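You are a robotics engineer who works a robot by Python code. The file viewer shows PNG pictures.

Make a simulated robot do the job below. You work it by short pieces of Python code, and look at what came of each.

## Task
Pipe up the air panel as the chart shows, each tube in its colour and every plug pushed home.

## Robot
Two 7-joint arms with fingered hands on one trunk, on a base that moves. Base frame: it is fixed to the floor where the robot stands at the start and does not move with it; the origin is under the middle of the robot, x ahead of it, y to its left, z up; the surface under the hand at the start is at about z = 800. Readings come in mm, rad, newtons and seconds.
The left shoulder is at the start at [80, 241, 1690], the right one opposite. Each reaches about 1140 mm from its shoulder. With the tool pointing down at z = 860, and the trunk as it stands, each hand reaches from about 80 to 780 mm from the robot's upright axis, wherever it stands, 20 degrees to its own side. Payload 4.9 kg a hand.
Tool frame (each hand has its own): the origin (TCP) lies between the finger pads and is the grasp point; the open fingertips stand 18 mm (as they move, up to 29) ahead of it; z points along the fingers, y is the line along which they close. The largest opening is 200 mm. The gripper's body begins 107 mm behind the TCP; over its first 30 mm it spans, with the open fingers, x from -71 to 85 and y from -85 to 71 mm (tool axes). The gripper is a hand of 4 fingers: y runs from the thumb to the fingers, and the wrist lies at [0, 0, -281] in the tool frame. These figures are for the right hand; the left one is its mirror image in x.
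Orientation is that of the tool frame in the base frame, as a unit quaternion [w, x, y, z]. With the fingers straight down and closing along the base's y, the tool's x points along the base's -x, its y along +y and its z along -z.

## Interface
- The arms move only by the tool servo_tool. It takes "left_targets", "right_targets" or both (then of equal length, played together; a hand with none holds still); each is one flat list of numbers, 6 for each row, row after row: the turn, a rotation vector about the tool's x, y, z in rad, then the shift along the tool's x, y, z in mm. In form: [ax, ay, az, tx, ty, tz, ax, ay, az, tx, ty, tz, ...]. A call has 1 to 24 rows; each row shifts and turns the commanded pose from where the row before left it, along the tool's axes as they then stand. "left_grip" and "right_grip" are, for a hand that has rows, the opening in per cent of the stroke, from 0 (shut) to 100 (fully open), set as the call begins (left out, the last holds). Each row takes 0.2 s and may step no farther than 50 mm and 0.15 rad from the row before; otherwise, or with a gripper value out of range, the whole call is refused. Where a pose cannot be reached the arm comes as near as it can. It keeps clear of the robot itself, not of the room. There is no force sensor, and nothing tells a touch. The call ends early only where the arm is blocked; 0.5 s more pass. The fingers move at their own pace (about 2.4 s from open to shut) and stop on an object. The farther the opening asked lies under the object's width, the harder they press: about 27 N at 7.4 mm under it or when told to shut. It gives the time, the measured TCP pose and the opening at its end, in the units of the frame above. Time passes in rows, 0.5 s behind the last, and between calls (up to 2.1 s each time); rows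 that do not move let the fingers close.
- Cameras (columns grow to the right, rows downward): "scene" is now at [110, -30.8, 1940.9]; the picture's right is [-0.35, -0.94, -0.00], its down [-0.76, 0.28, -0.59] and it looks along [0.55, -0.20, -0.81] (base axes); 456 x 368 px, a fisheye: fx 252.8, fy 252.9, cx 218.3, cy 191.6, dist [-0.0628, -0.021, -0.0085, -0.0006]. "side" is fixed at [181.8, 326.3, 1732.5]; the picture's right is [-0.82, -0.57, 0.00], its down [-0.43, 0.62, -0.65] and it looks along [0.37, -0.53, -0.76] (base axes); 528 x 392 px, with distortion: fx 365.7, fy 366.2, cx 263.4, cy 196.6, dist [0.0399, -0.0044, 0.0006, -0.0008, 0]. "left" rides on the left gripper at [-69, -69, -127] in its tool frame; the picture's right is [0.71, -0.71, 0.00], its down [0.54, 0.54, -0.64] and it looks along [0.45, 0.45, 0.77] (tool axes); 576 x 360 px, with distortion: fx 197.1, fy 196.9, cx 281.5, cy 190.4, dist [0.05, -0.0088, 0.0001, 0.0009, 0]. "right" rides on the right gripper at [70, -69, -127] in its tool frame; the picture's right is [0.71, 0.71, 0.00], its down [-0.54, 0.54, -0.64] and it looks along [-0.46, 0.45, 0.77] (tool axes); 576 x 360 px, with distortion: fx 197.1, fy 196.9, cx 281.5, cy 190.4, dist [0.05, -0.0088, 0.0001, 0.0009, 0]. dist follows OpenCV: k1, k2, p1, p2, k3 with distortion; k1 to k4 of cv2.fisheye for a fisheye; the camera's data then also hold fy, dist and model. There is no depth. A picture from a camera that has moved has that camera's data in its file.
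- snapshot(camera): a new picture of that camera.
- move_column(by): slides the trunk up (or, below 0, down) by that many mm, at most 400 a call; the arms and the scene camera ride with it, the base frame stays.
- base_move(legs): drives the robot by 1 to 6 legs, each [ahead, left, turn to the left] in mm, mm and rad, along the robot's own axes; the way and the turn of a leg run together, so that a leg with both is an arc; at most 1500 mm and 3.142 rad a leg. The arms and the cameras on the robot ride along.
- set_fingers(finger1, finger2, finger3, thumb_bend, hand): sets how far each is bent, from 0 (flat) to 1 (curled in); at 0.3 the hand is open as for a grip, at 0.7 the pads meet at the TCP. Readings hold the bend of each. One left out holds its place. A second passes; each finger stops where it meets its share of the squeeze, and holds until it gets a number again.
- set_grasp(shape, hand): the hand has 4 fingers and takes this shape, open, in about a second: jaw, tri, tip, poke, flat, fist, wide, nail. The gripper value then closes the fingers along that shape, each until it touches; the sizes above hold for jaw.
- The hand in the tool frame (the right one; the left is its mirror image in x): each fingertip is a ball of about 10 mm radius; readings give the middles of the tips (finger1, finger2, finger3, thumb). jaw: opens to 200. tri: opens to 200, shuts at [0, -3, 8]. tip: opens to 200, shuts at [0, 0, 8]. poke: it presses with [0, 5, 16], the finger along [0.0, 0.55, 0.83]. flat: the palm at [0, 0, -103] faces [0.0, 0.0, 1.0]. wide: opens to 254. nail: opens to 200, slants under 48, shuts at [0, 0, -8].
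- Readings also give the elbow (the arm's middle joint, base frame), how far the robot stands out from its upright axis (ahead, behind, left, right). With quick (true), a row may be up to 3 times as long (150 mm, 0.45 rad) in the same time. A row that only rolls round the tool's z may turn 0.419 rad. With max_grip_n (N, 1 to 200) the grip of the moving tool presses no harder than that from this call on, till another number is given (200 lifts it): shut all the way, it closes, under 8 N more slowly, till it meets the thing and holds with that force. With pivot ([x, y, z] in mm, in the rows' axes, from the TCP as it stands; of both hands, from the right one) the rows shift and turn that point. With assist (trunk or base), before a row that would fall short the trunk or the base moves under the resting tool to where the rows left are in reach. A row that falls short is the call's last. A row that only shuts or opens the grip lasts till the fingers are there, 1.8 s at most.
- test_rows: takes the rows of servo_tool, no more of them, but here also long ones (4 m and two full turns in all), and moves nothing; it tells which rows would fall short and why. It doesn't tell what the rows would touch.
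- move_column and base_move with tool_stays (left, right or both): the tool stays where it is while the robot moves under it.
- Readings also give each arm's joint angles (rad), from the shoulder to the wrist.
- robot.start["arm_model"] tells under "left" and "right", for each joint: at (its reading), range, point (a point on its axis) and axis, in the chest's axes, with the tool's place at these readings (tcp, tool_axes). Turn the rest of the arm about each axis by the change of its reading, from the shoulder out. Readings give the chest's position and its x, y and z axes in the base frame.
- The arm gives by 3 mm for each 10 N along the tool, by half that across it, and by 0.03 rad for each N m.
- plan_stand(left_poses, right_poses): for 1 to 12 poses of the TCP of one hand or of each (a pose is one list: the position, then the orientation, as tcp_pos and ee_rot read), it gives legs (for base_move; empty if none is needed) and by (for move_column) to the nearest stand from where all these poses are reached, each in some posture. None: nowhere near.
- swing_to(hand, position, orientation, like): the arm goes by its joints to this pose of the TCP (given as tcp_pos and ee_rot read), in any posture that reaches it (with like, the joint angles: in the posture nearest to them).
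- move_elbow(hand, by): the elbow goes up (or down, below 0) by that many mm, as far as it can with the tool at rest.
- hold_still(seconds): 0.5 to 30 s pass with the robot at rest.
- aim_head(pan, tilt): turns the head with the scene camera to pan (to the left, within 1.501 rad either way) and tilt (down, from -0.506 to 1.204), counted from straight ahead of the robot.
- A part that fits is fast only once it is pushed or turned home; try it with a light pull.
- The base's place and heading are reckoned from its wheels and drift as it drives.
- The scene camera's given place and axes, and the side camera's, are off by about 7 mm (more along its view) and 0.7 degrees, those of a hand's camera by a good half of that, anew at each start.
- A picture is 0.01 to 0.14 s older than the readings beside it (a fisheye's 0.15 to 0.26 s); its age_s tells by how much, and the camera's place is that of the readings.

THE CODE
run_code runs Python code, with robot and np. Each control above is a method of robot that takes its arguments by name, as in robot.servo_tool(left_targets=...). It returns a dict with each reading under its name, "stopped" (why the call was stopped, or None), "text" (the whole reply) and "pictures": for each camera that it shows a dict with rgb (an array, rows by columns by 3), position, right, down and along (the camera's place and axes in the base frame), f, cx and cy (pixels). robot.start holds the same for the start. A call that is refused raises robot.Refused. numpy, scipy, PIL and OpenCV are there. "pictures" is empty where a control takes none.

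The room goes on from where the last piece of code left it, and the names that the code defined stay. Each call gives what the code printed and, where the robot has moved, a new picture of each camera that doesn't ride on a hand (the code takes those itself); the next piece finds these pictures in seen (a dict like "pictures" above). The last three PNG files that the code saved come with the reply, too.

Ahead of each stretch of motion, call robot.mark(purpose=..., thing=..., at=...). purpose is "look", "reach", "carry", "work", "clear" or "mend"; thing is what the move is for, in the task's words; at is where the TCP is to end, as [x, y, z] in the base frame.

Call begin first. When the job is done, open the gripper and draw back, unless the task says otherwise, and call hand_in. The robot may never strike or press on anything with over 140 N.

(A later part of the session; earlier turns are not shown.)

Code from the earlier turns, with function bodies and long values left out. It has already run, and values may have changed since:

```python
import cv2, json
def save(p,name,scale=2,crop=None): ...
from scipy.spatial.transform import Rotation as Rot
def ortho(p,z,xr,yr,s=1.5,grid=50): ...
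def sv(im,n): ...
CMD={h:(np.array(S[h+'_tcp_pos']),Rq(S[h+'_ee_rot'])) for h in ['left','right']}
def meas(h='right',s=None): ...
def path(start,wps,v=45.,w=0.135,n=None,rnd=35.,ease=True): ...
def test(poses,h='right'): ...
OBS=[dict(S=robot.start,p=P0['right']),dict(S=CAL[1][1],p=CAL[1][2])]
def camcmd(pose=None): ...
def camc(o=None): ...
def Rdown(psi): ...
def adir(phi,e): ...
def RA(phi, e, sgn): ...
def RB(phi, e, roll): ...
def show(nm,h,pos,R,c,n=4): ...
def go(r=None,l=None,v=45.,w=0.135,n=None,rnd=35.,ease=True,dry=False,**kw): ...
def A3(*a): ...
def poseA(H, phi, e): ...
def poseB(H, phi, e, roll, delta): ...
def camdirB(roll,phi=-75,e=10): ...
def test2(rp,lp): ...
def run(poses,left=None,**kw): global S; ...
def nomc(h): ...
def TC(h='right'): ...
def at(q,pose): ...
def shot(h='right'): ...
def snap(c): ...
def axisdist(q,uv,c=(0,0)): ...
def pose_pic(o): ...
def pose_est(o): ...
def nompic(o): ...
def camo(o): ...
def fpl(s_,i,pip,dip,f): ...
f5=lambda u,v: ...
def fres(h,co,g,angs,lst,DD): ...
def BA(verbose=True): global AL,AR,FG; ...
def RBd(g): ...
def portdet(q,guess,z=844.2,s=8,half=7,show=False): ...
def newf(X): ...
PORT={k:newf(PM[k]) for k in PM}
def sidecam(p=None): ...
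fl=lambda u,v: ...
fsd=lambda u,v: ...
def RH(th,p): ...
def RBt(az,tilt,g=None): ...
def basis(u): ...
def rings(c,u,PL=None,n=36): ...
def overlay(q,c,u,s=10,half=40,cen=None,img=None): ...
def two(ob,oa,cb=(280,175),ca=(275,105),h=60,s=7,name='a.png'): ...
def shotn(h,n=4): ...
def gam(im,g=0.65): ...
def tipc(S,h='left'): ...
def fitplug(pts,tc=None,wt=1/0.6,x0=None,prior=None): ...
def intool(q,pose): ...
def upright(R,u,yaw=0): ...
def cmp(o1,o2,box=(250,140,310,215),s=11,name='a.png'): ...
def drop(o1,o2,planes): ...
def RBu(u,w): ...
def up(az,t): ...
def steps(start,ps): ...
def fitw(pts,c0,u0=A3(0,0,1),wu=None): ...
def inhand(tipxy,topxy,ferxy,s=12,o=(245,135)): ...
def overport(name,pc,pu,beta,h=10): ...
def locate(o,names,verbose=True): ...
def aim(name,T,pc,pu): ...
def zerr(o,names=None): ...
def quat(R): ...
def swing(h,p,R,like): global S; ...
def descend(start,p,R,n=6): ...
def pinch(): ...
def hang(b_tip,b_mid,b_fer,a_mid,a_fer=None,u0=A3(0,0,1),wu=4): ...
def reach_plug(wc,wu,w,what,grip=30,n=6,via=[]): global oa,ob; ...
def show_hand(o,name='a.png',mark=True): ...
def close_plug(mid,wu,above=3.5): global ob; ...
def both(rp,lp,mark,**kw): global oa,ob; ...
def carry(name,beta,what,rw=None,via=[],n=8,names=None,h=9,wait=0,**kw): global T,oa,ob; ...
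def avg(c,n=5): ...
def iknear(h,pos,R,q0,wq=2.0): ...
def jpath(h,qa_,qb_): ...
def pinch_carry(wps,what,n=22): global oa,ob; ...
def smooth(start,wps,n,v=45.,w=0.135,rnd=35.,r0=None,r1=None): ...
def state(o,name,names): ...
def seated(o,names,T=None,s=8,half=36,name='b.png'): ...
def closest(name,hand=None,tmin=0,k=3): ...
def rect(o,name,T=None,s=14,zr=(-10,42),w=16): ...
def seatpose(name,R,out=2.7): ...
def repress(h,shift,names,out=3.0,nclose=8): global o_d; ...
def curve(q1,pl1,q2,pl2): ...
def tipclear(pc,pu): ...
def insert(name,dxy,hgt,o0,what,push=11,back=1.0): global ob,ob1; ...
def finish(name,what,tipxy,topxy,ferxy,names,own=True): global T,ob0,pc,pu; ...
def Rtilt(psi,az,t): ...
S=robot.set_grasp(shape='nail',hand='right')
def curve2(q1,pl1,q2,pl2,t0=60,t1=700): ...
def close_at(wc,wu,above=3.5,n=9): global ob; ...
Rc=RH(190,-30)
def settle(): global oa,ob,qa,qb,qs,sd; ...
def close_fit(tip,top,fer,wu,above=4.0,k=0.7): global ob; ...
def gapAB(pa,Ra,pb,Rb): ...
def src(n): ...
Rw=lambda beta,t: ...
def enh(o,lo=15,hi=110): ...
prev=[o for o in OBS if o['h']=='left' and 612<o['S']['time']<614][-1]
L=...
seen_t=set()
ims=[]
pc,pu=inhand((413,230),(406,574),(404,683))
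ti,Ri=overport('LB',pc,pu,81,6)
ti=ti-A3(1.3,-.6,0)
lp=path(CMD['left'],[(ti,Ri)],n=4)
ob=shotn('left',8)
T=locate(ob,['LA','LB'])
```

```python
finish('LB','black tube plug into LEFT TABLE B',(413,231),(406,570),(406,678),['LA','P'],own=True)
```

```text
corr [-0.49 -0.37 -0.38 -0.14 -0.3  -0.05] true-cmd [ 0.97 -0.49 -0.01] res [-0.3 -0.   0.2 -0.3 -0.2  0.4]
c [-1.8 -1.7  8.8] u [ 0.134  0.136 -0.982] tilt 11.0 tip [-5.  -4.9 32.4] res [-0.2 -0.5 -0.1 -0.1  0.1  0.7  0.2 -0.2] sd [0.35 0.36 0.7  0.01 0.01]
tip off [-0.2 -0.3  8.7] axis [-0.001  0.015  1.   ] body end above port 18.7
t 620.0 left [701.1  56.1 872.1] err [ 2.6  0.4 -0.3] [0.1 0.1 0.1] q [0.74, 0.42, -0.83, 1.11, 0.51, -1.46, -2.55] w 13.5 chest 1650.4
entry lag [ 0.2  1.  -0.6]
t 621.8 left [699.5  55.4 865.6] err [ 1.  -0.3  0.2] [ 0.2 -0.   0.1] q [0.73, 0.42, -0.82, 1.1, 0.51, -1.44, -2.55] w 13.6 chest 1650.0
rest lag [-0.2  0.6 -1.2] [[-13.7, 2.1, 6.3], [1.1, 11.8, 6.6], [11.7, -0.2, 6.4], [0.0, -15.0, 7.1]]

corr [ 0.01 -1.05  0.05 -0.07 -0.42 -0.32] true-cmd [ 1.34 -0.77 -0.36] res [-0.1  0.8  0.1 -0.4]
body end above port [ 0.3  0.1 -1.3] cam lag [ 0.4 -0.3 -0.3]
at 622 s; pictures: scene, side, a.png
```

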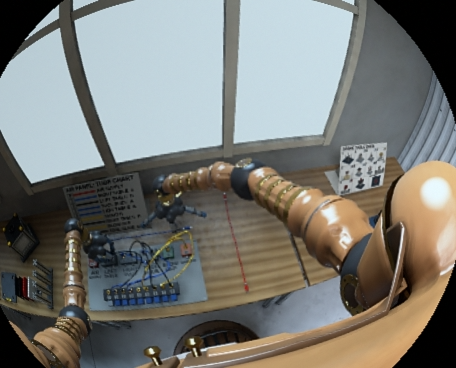

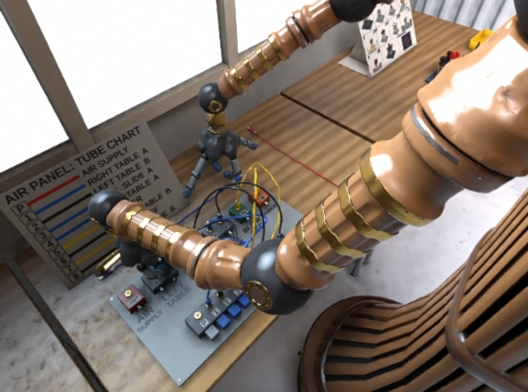

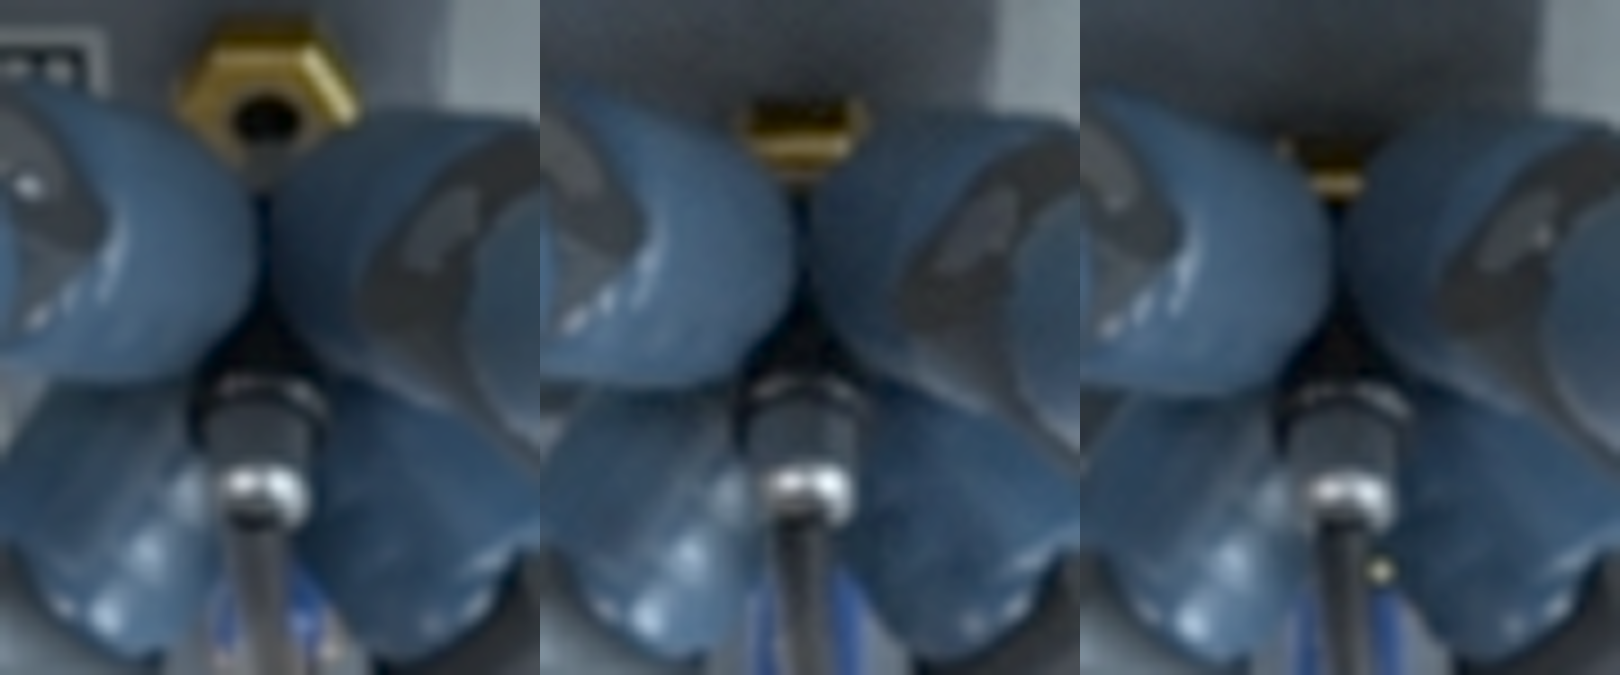

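```python
oa=shotn('right',3); sv(ortho(camo(oa),804.5,(690,850),(-400,-180),s=5,grid=20),'a.png'); print(meas('right')[0],CMD['right'][0])
```

```text
[ 768.4 -292.8  879.2] [ 769. -292.  880.]
at 622 s; pictures: a.png
```

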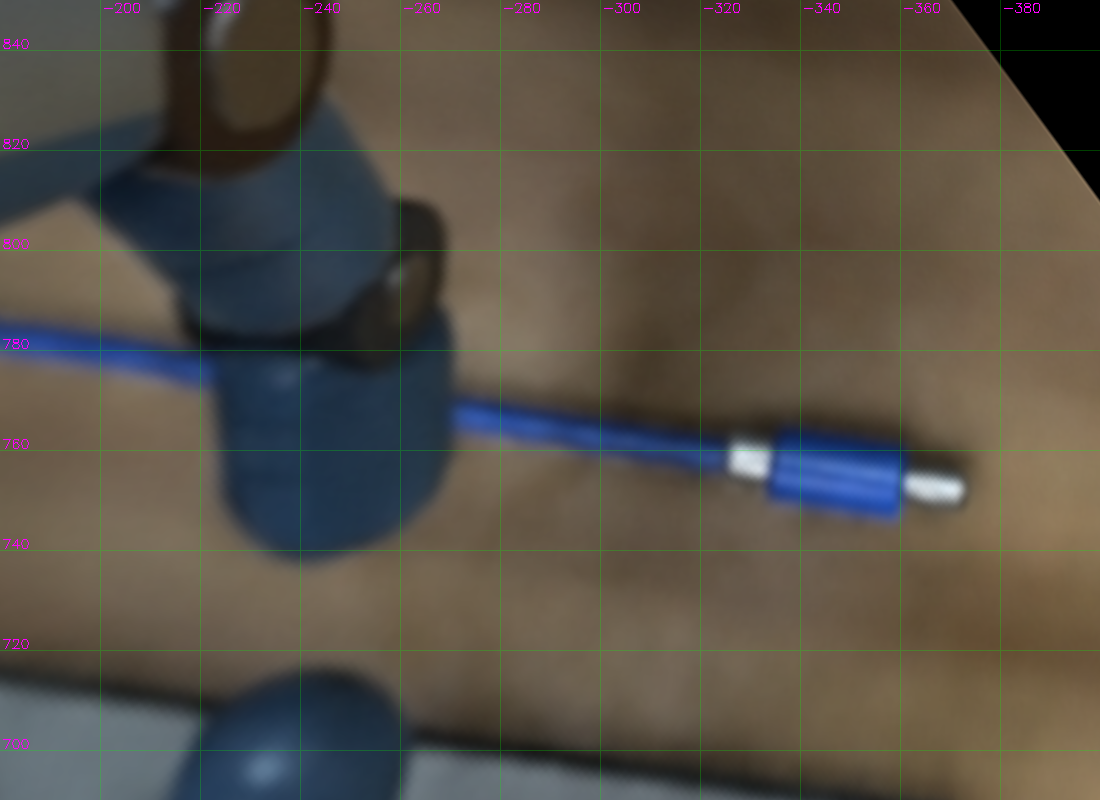

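```python
t0,R0=CMD['left']
lp=[(t0,R0)]*2+path((t0,R0),[(t0+A3(0,3,30),R0),(PORT['LB']+A3(-14,92,101),Rw(93,22))],n=7,rnd=12)
pp=A3(764.6,-289.5,802.5)
rp=descend(CMD['right'],pp,Rdown(261),9)
ok=both(rp,lp,('reach','blue tube behind the panel',pp),left_grip=28)
ob=shotn('left',5); T=locate(ob,['SUP','LA','P'])
sv(np.hstack([rect(ob,n_,T,9,(-16,50),15) for n_ in ['LB','RA','1','2']]),'c.png')
```

```text
R (np.float64(10.9), np.float64(0.003))
L (np.float64(22.1), np.float64(0.06))
right hand would fall short: row 8, 9 (row 8: the arm is stretched; short by 8.0 mm and 0.0 rad; the last pose is in reach with the trunk moved by -150.0 mm; with assist the robot looks for a place from which the rows are in reach)
left fingertips at the last pose, as now bent (base frame): [[676.0, 151.0, 936.0], [681.0, 136.0, 944.0], [697.0, 137.0, 944.0], [698.0, 155.0, 936.0]]
right fingertips at the last pose, as now bent (base frame): [[741.0, -434.0, 816.0], [746.0, -287.0, 810.0], [786.0, -146.0, 815.0], [781.0, -292.0, 810.0]]
SUP [ 0.6 -1.9] 24; LA [0.  1.4] 47; P [-0.6  0.6] 72; 
corr [ 0.69  1.22  1.07 -0.25 -1.58  3.01] true-cmd [2.02 1.49 0.66] res [-1.5 -3.2  0.1  4.9  1.6 -0. ]
at 622 s; pictures: scene, side, c.png
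```

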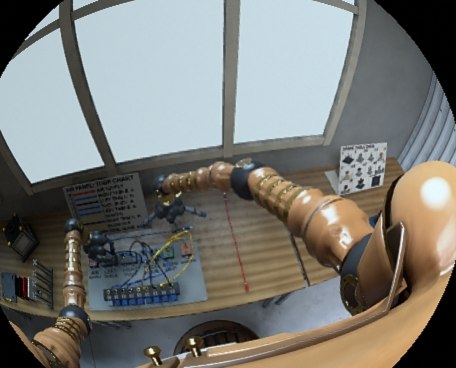

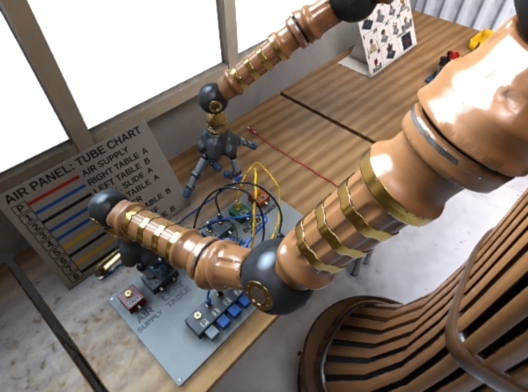

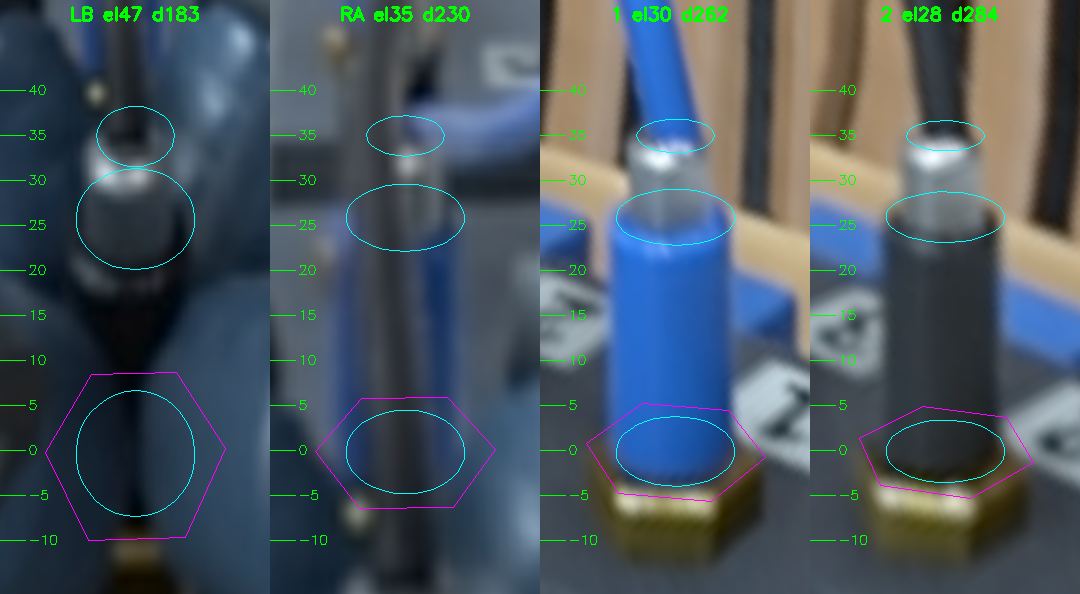

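```python
def chain(h,poses,dz=0,q=None,verbose=True,every=1):
    q=np.array(S[h+'_joint angles']) if q is None else q
    for i,(p,R) in enumerate(poses):
        q,e=iknear(h,p+A3(0,0,dz),R,q)
        if verbose and (i%every==0 or i==len(poses)-1): print(p.round(0),q.round(2).tolist(),round(e,1))
    return q
tr=path((A3(770,-355,802.5),Rdown(268)),[(A3(765,-400,1050),RH(250,-8)),(A3(660,-470,1150),RH(210,-22)),(A3(555,-375,1235),Rc),(A3(522,-255,1270),Rc),(A3(518,-110,1280),RH(195,-29)),(A3(530,20,1190),RH(225,-20))])
for dz in (60,):
    print(dz); chain('right',tr,dz,every=2)
```

```text
60
[ 770. -359.  825.] [0.29, 1.03, -1.95, 0.89, 1.33, -0.96, -2.29] 0.0
[ 768. -375.  913.] [0.47, 1.15, -1.96, 1.22, 1.3, -1.03, -2.08] 0.0
[ 766. -391. 1000.] [0.6, 1.25, -1.92, 1.44, 1.32, -1.09, -1.92] 0.0
[ 747. -411. 1065.] [0.75, 1.31, -1.88, 1.66, 1.28, -1.12, -1.69] 0.0
[ 710. -437. 1102.] [0.92, 1.31, -1.87, 1.9, 1.14, -1.13, -1.35] 0.0
[ 671. -458. 1139.] [1.09, 1.27, -1.86, 2.12, 0.98, -1.18, -1.04] 0.0
[ 620. -434. 1182.] [1.13, 1.21, -1.84, 2.35, 0.8, -1.36, -0.68] 0.0
[ 567. -380. 1226.] [0.99, 1.12, -1.8, 2.54, 0.63, -1.68, -0.31] 0.0
[ 536. -304. 1255.] [0.69, 1.06, -1.69, 2.56, 0.63, -1.92, -0.12] 0.3
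[ 522. -219. 1272.] [0.4, 1.09, -1.59, 2.46, 0.69, -2.0, 0.02] 0.0
[ 519. -131. 1275.] [0.18, 1.11, -1.51, 2.3, 0.71, -1.98, 0.04] 0.0
[ 523.  -60. 1245.] [0.08, 1.12, -1.52, 2.13, 0.75, -1.81, -0.17] 0.0
[ 529.    4. 1201.] [0.01, 1.13, -1.53, 1.93, 0.83, -1.61, -0.45] 0.0
[ 530.   20. 1190.] [-0.02, 1.13, -1.52, 1.87, 0.86, -1.56, -0.53] 0.0
at 622 s; pictures: none, as the robot has not moved
```

```python
t0,R0=CMD['left']
lp=[(t0,R0)]*2+path((t0,R0),[(t0+A3(0,3,30),R0),(PORT['LB']+A3(-12,70,100),Rw(88,19)),(PORT['LB']+A3(-16,100,158),Rw(93,22))],n=8,rnd=12)
rp=[CMD['right']]*7+path(CMD['right'],[(A3(764.6,-289.5,880),Rdown(261))],n=3)
ok=both(rp,lp,('clear','black tube plug in LEFT TABLE B',lp[-1][0]),left_grip=28)
def column(by,mark):
    global S
    robot.mark(purpose=mark[0],thing=mark[1],at=[float(round(x)) for x in mark[2]])
    S=robot.move_column(by=by); print(S['stopped'],S['chest position'],S['time'])
    for h in ('left','right'):
        CMD[h]=(CMD[h][0]+A3(0,0,by),CMD[h][1]); print(h,(meas(h)[0]-CMD[h][0]).round(1))
if ok and not S['stopped']:
    column(-60,('reach','blue tube behind the panel',pp))
    ob=shotn('left',5); T=locate(ob,['SUP','LA','P']); save(dict(rgb=gam(ob['p']['rgb'],.8)),'b.png',2.5)
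    sv(np.hstack([rect(ob,n_,T,9,(-16,50),15) for n_ in ['LB','RA','1','2']]),'c.png')
    oa=shotn('right',3); sv(ortho(camo(oa),804.5,(690,850),(-400,-180),s=5,grid=20),'a.png')
```

```text
R (np.float64(2.5), np.float64(0.009))
L (np.float64(25.6), np.float64(0.054))
t 625.3 right [ 764.8 -288.4  879.4] err [ 0.2  1.1 -0.6] [-0.4  0.3 -0.1] q [0.13, 1.02, -1.9, 0.81, 1.33, -0.98, -2.13] w 16.0 chest 1650.0
t 625.3 left [ 688.2  154.  1002.5] err [ 4.7 -1.5  0.3] [ 0.  -0.1  0. ] q [0.93, 0.43, -0.67, 1.35, 0.64, -1.76, -2.52] w 56.7 chest 1650.0
None [58.9, -263.9, 1588.9] 626.6
left [4.  0.9 0.8]
right [-1.5  0.4 -0.7]
SUP [0.5 1.6] 99; LA [0.5 2.2] 61; P [0.9 2.2] 27; 
corr [-0.44 -1.26  0.52 -0.37  0.13  0.26] true-cmd [2.12 0.32 0.92] res [-0.2 -0.1 -0.4  0.4  0.3  0.2]
at 627 s; pictures: scene, side, b.png, c.png, a.png
```

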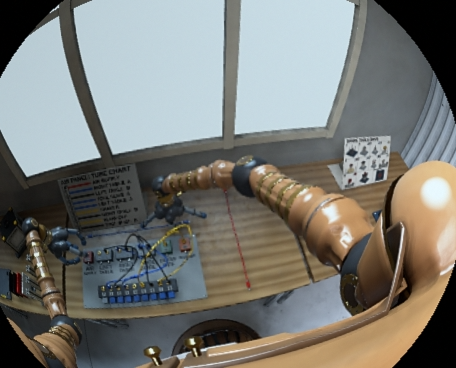

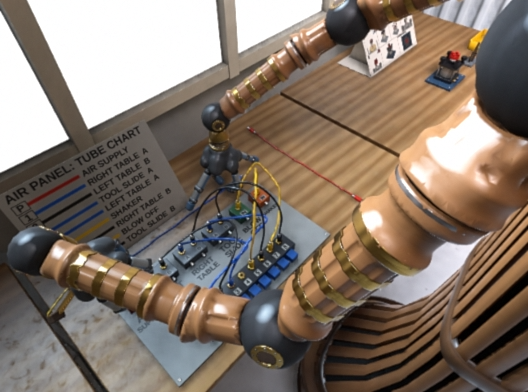

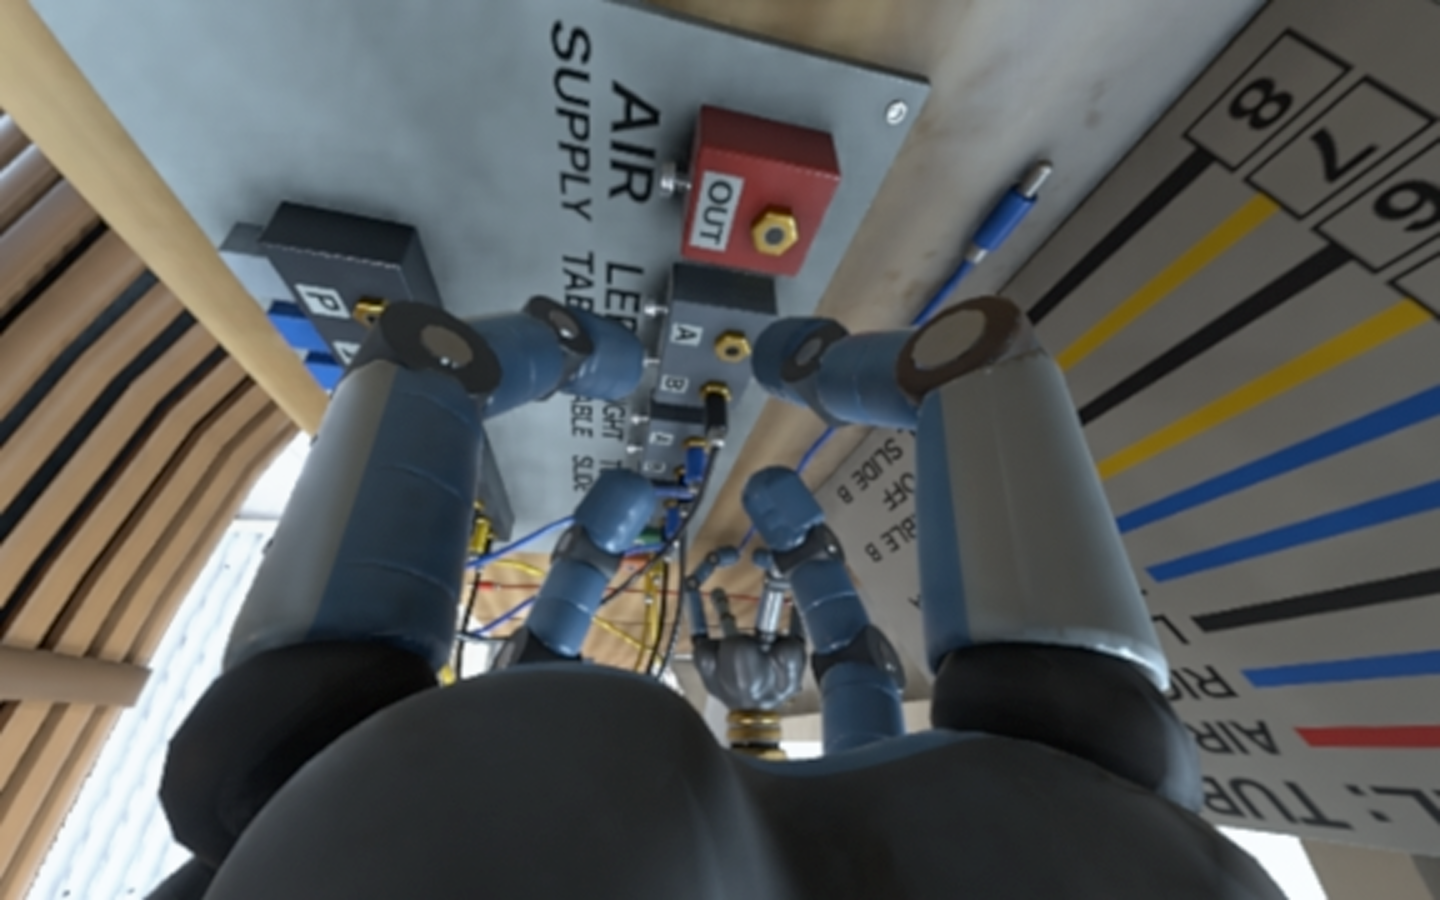

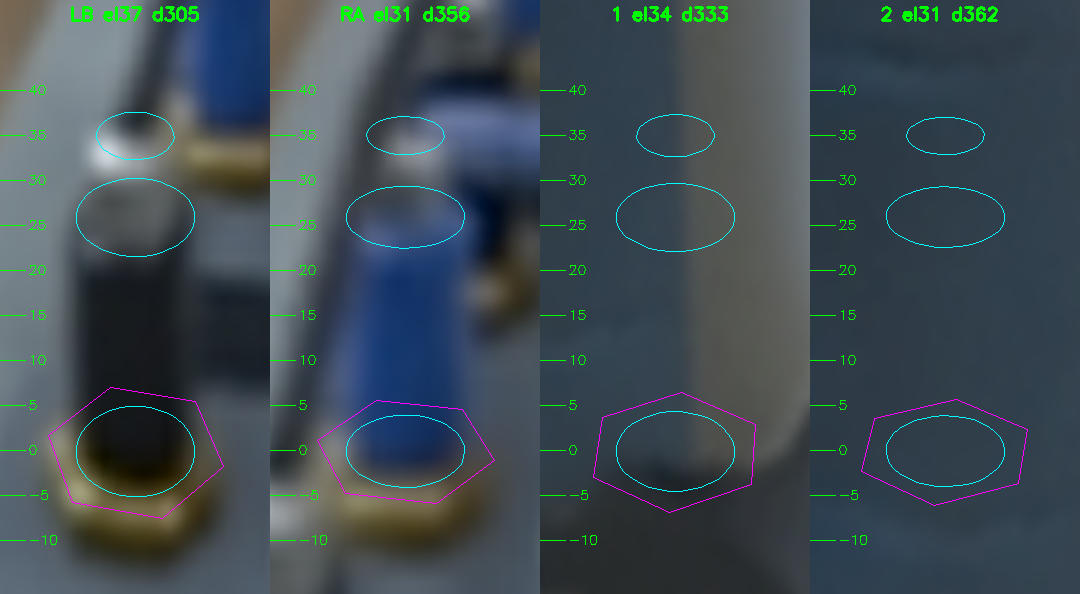

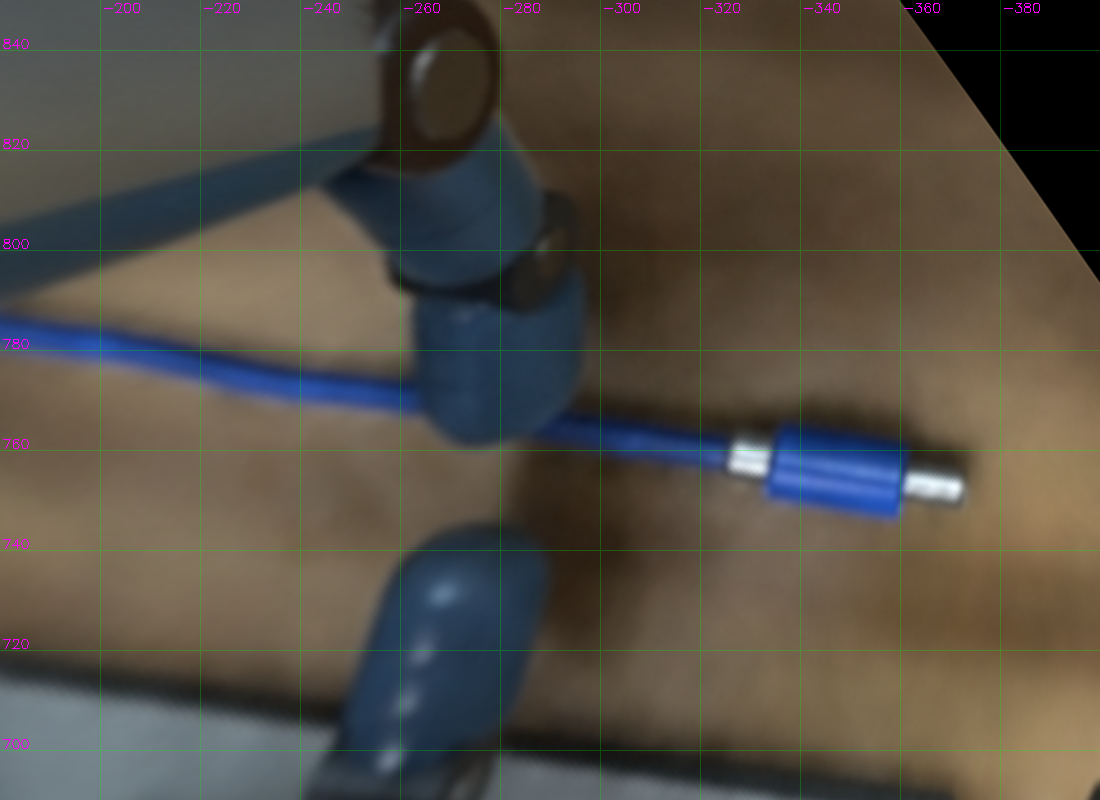

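```python
pp=A3(765.8,-289.8,802.5); R0=Rdown(261)
rp=[(pp+A3(0,0,k),R0) for k in (11,5,0)]
r=test(rp,'right')
if 'every row' in r['text']:
    robot.mark(purpose='reach',thing='blue tube behind the panel',at=pp.round().tolist())
    run(rp,None)
    run([(pp,R0)],None,right_grip=0,max_grip_n=5); print(S['right_fingertips'])
    robot.mark(purpose='carry',thing='blue tube, drawn out from behind the panel',at=[770.,-590.,822.])
    run([(pp+A3(0,0,k),R0) for k in (8,16,24,32)],None); print(S['right_fingertips'])
    oa=shotn('right',2); save(oa['p'],'a.png',2.5)
```

```text
every row is in reach
right fingertips at the last pose, as now bent (base frame): [[742.0, -433.0, 816.0], [747.0, -286.0, 811.0], [787.0, -145.0, 815.0], [782.0, -292.0, 811.0]]
t 627.7 right [ 764.8 -289.4  801.8] err [-1.   0.4 -0.7] [-0.1  0.3  0.1] q [0.09, 1.0, -1.9, 0.72, 1.37, -0.95, -2.18] w 16.0 chest 1588.9
t 629.2 right [ 764.9 -289.3  803.1] err [-0.9  0.5  0.6] [ 0.1  0.2 -0. ] q [0.1, 1.0, -1.9, 0.73, 1.37, -0.94, -2.18] w 0.1 chest 1588.9
[[136.7, -0.1, -6.0], [0.3, 10.3, -7.8], [-144.5, 0.1, -12.5], [-0.4, -8.9, -6.7]]
t 630.8 right [ 765.4 -290.8  834.4] err [-0.4 -1.  -0.1] [-0.4  0.1  0.1] q [0.16, 1.04, -1.92, 0.87, 1.33, -1.0, -2.1] w 0.1 chest 1588.9
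[[120.6, 0.3, 4.5], [0.3, 10.3, -7.8], [-120.1, -0.1, 2.7], [-0.4, -8.9, -6.7]]
at 631 s; pictures: scene, side, a.png
```

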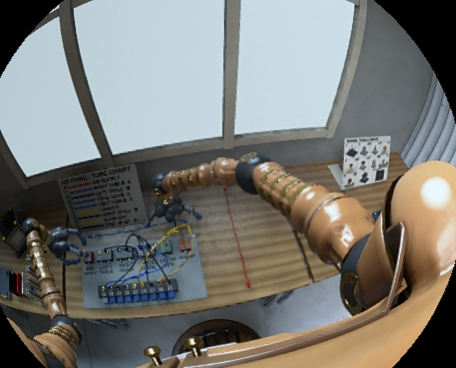

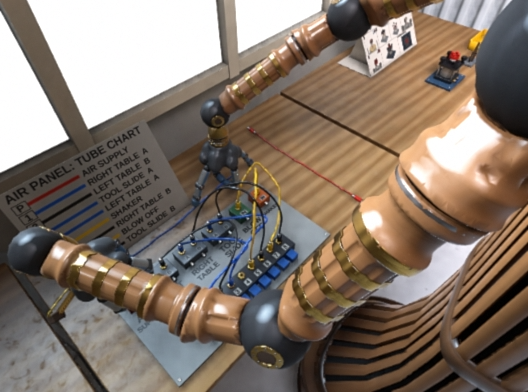

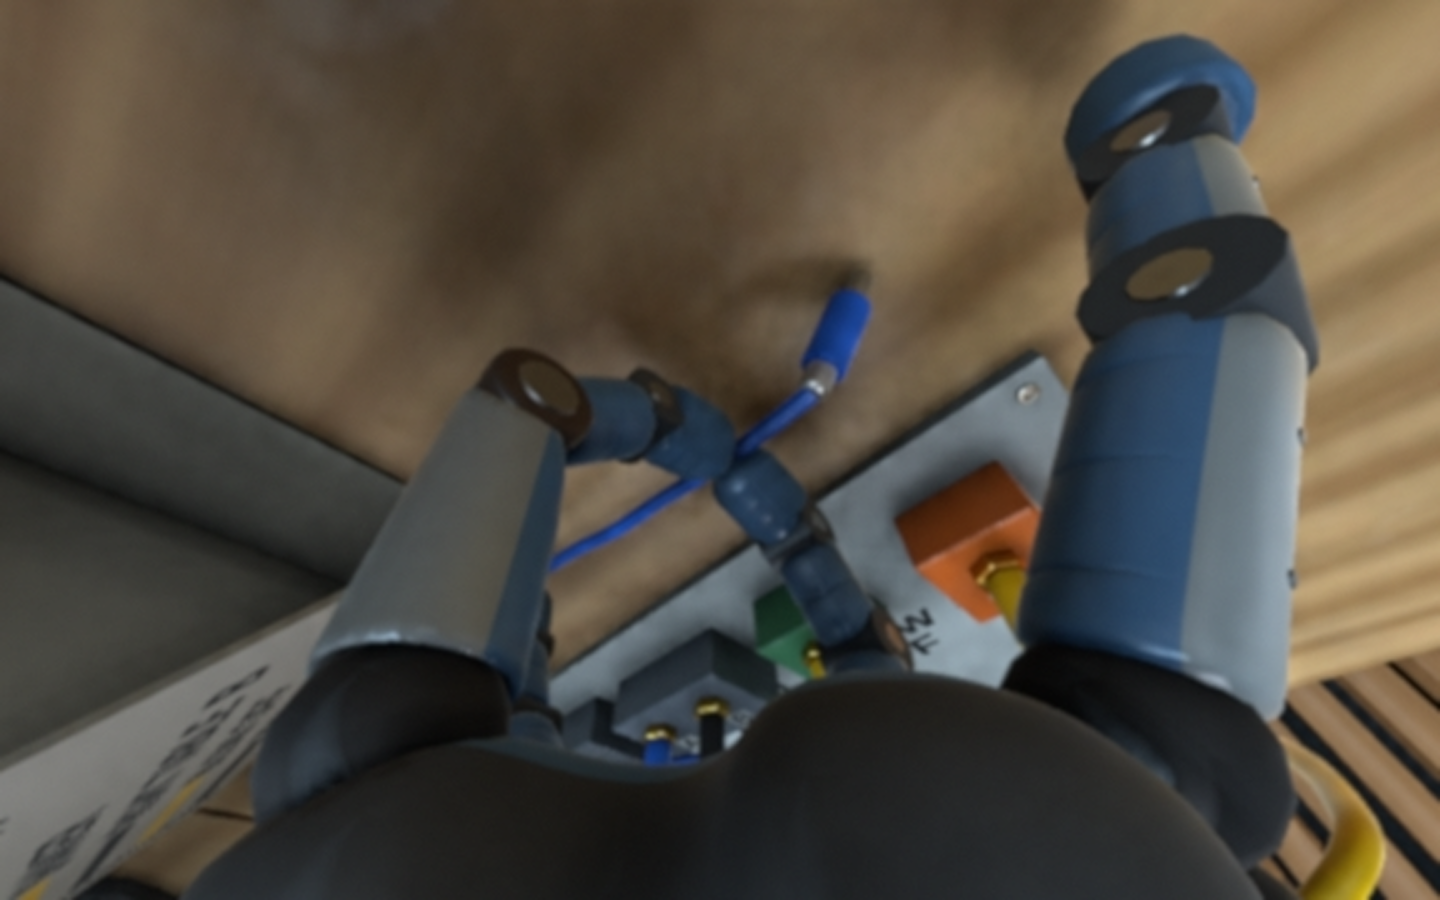

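```python
R1=Rdown(268)
rp=smooth(CMD['right'],[(A3(767,-320,872),Rdown(263)),(A3(772,-605,872),R1)],12,r0=3,r1=4)
rp+=path(rp[-1],[(A3(772,-590,822),R1)],n=4)
ok=both(rp,None,('carry','blue tube, drawn out from behind the panel',rp[-1][0]))
if ok and not S['stopped']:
    t0,R0=CMD['right']
    rp=[(t0,R0)]*2+smooth((t0,R0),[(t0+A3(0,8,52),R0),(A3(771,-352,872),R1)],10,r0=3,r1=4,rnd=20)
    ok=both(rp,None,('reach','middle of the blue tube',A3(771,-352,802)),right_grip=8,max_grip_n=200)
    oa=shotn('right',3); sv(ortho(camo(oa),804.5,(690,850),(-480,-260),s=5,grid=20),'b.png')
    sd=avg('side',3); qs=sidecam(sd); sv(ortho(qs,804.5,(600,950),(-750,0),s=2),'c.png')
```

```text
R (np.float64(39.2), np.float64(0.022))
t 635.1 right [ 770.9 -590.3  822.6] err [-1.1 -0.3  0.6] [-0.2 -0.1  0.1] q [0.65, 1.09, -2.06, 0.97, 1.38, -0.92, -2.6] w 0.1 chest 1588.9
R (np.float64(43.5), np.float64(0.0))
t 638.6 right [ 771.7 -349.6  870.5] err [ 0.7  2.4 -1.5] [-0.3 -0.2  0.1] q [0.33, 1.12, -1.98, 1.06, 1.32, -1.02, -2.2] w 17.5 chest 1590.9
at 639 s; pictures: scene, side, a.png, b.png, c.png
```

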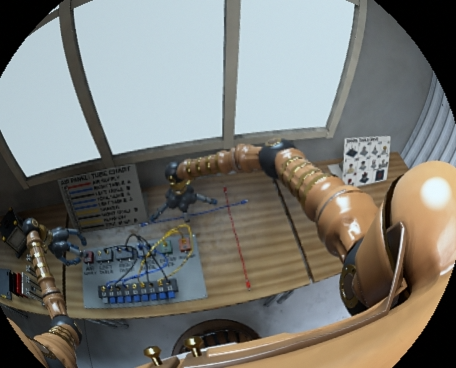

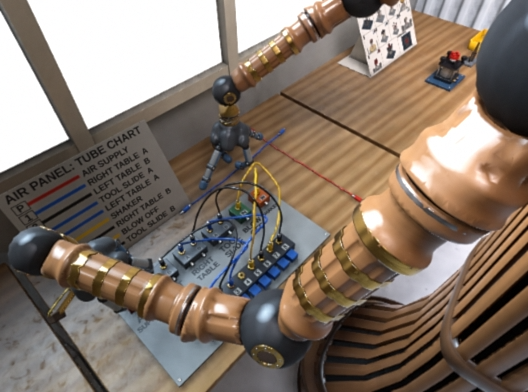

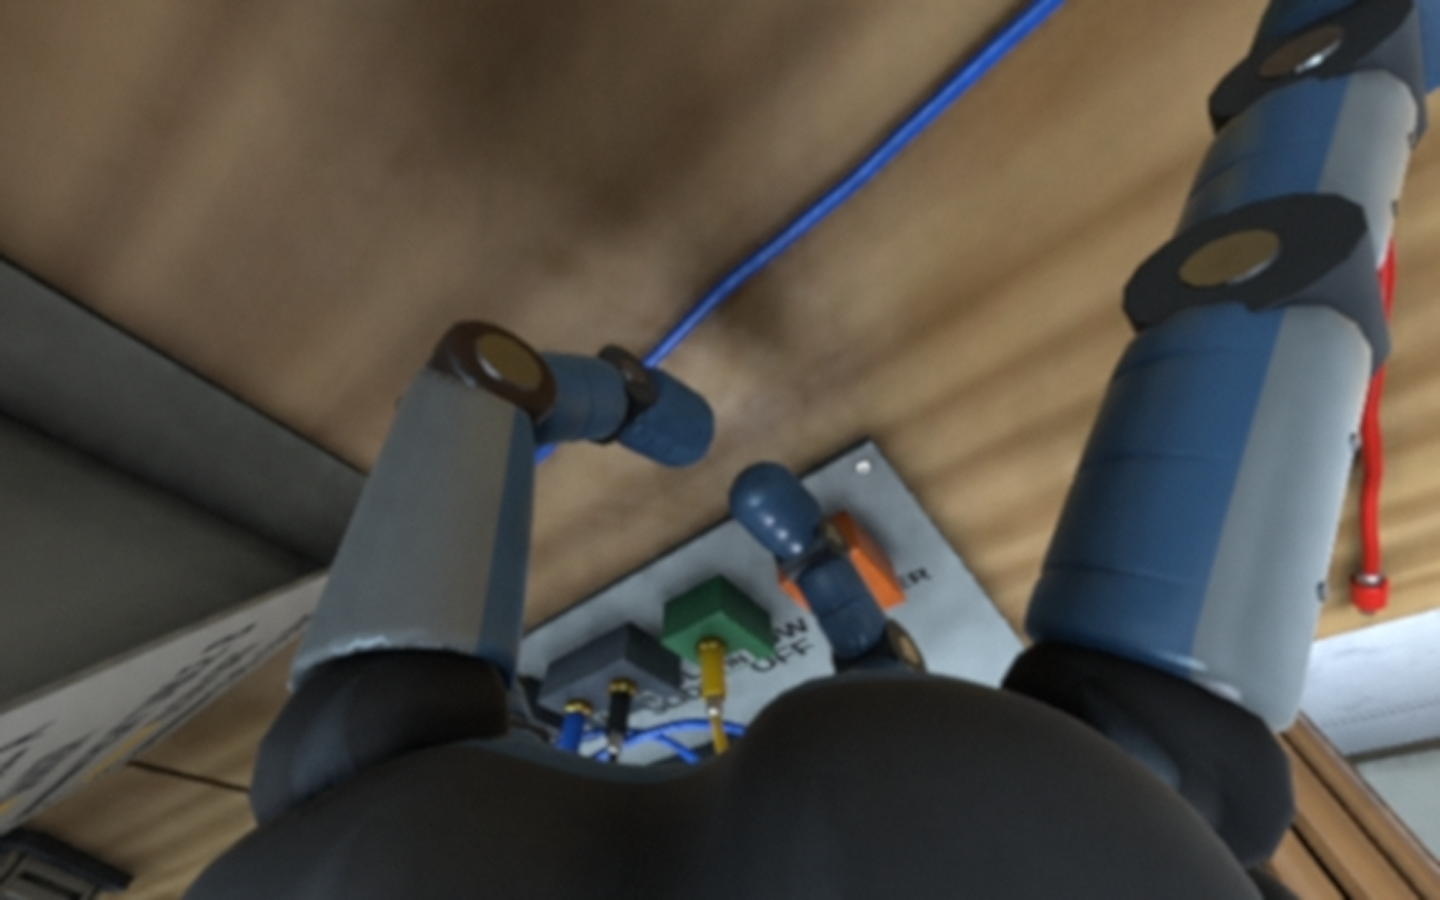

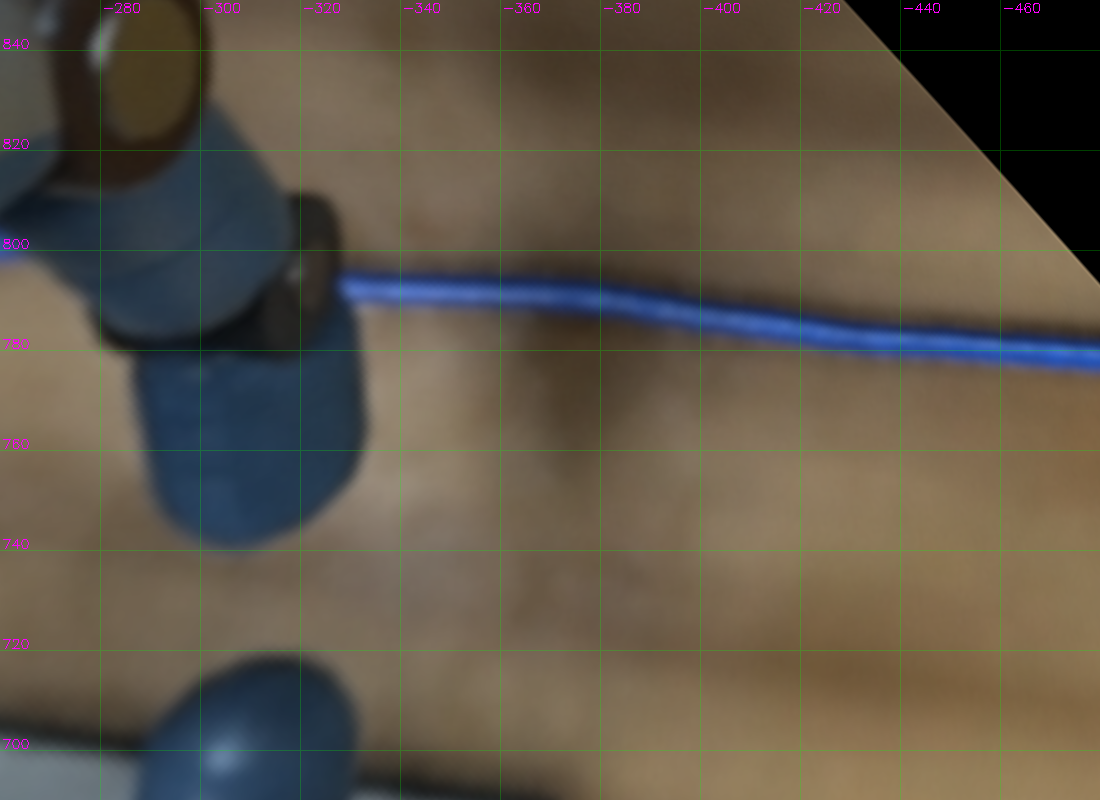

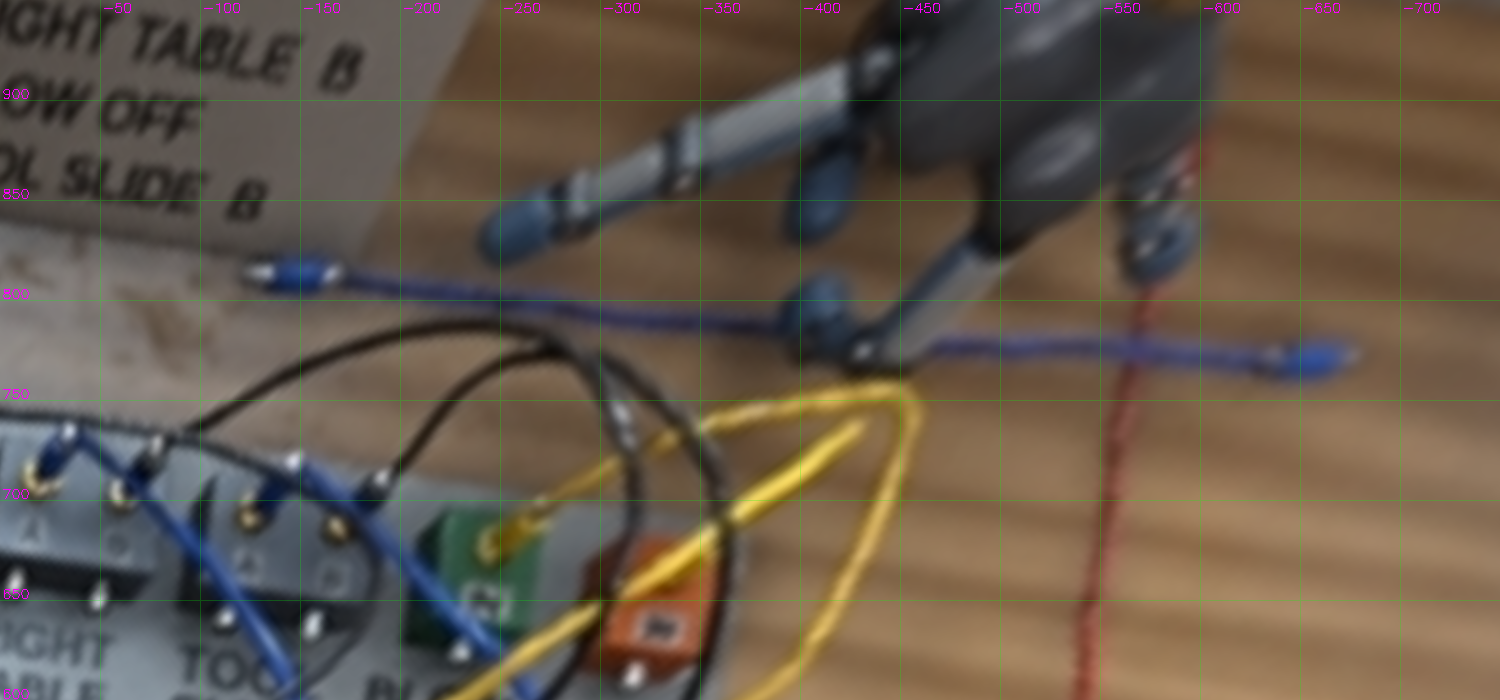

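```python
sd=avg('side',6); save(sd,'a.png',7,crop=(140,150,320,320))
sc=avg('scene',6); save(sc,'b.png',8,crop=(70,205,220,320))
ob=shotn('left',3); save(dict(rgb=gam(ob['p']['rgb'],.8)),'c.png',2.5)
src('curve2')
```

```text
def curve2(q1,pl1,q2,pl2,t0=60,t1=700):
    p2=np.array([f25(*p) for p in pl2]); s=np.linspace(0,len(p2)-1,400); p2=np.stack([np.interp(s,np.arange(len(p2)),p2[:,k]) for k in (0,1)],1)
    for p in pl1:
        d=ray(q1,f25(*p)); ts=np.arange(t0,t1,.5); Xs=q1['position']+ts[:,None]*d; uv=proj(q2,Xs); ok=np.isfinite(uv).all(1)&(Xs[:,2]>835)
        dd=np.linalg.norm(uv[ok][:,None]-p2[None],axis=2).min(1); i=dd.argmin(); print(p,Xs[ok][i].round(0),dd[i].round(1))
at 639 s; pictures: a.png, b.png, c.png
```

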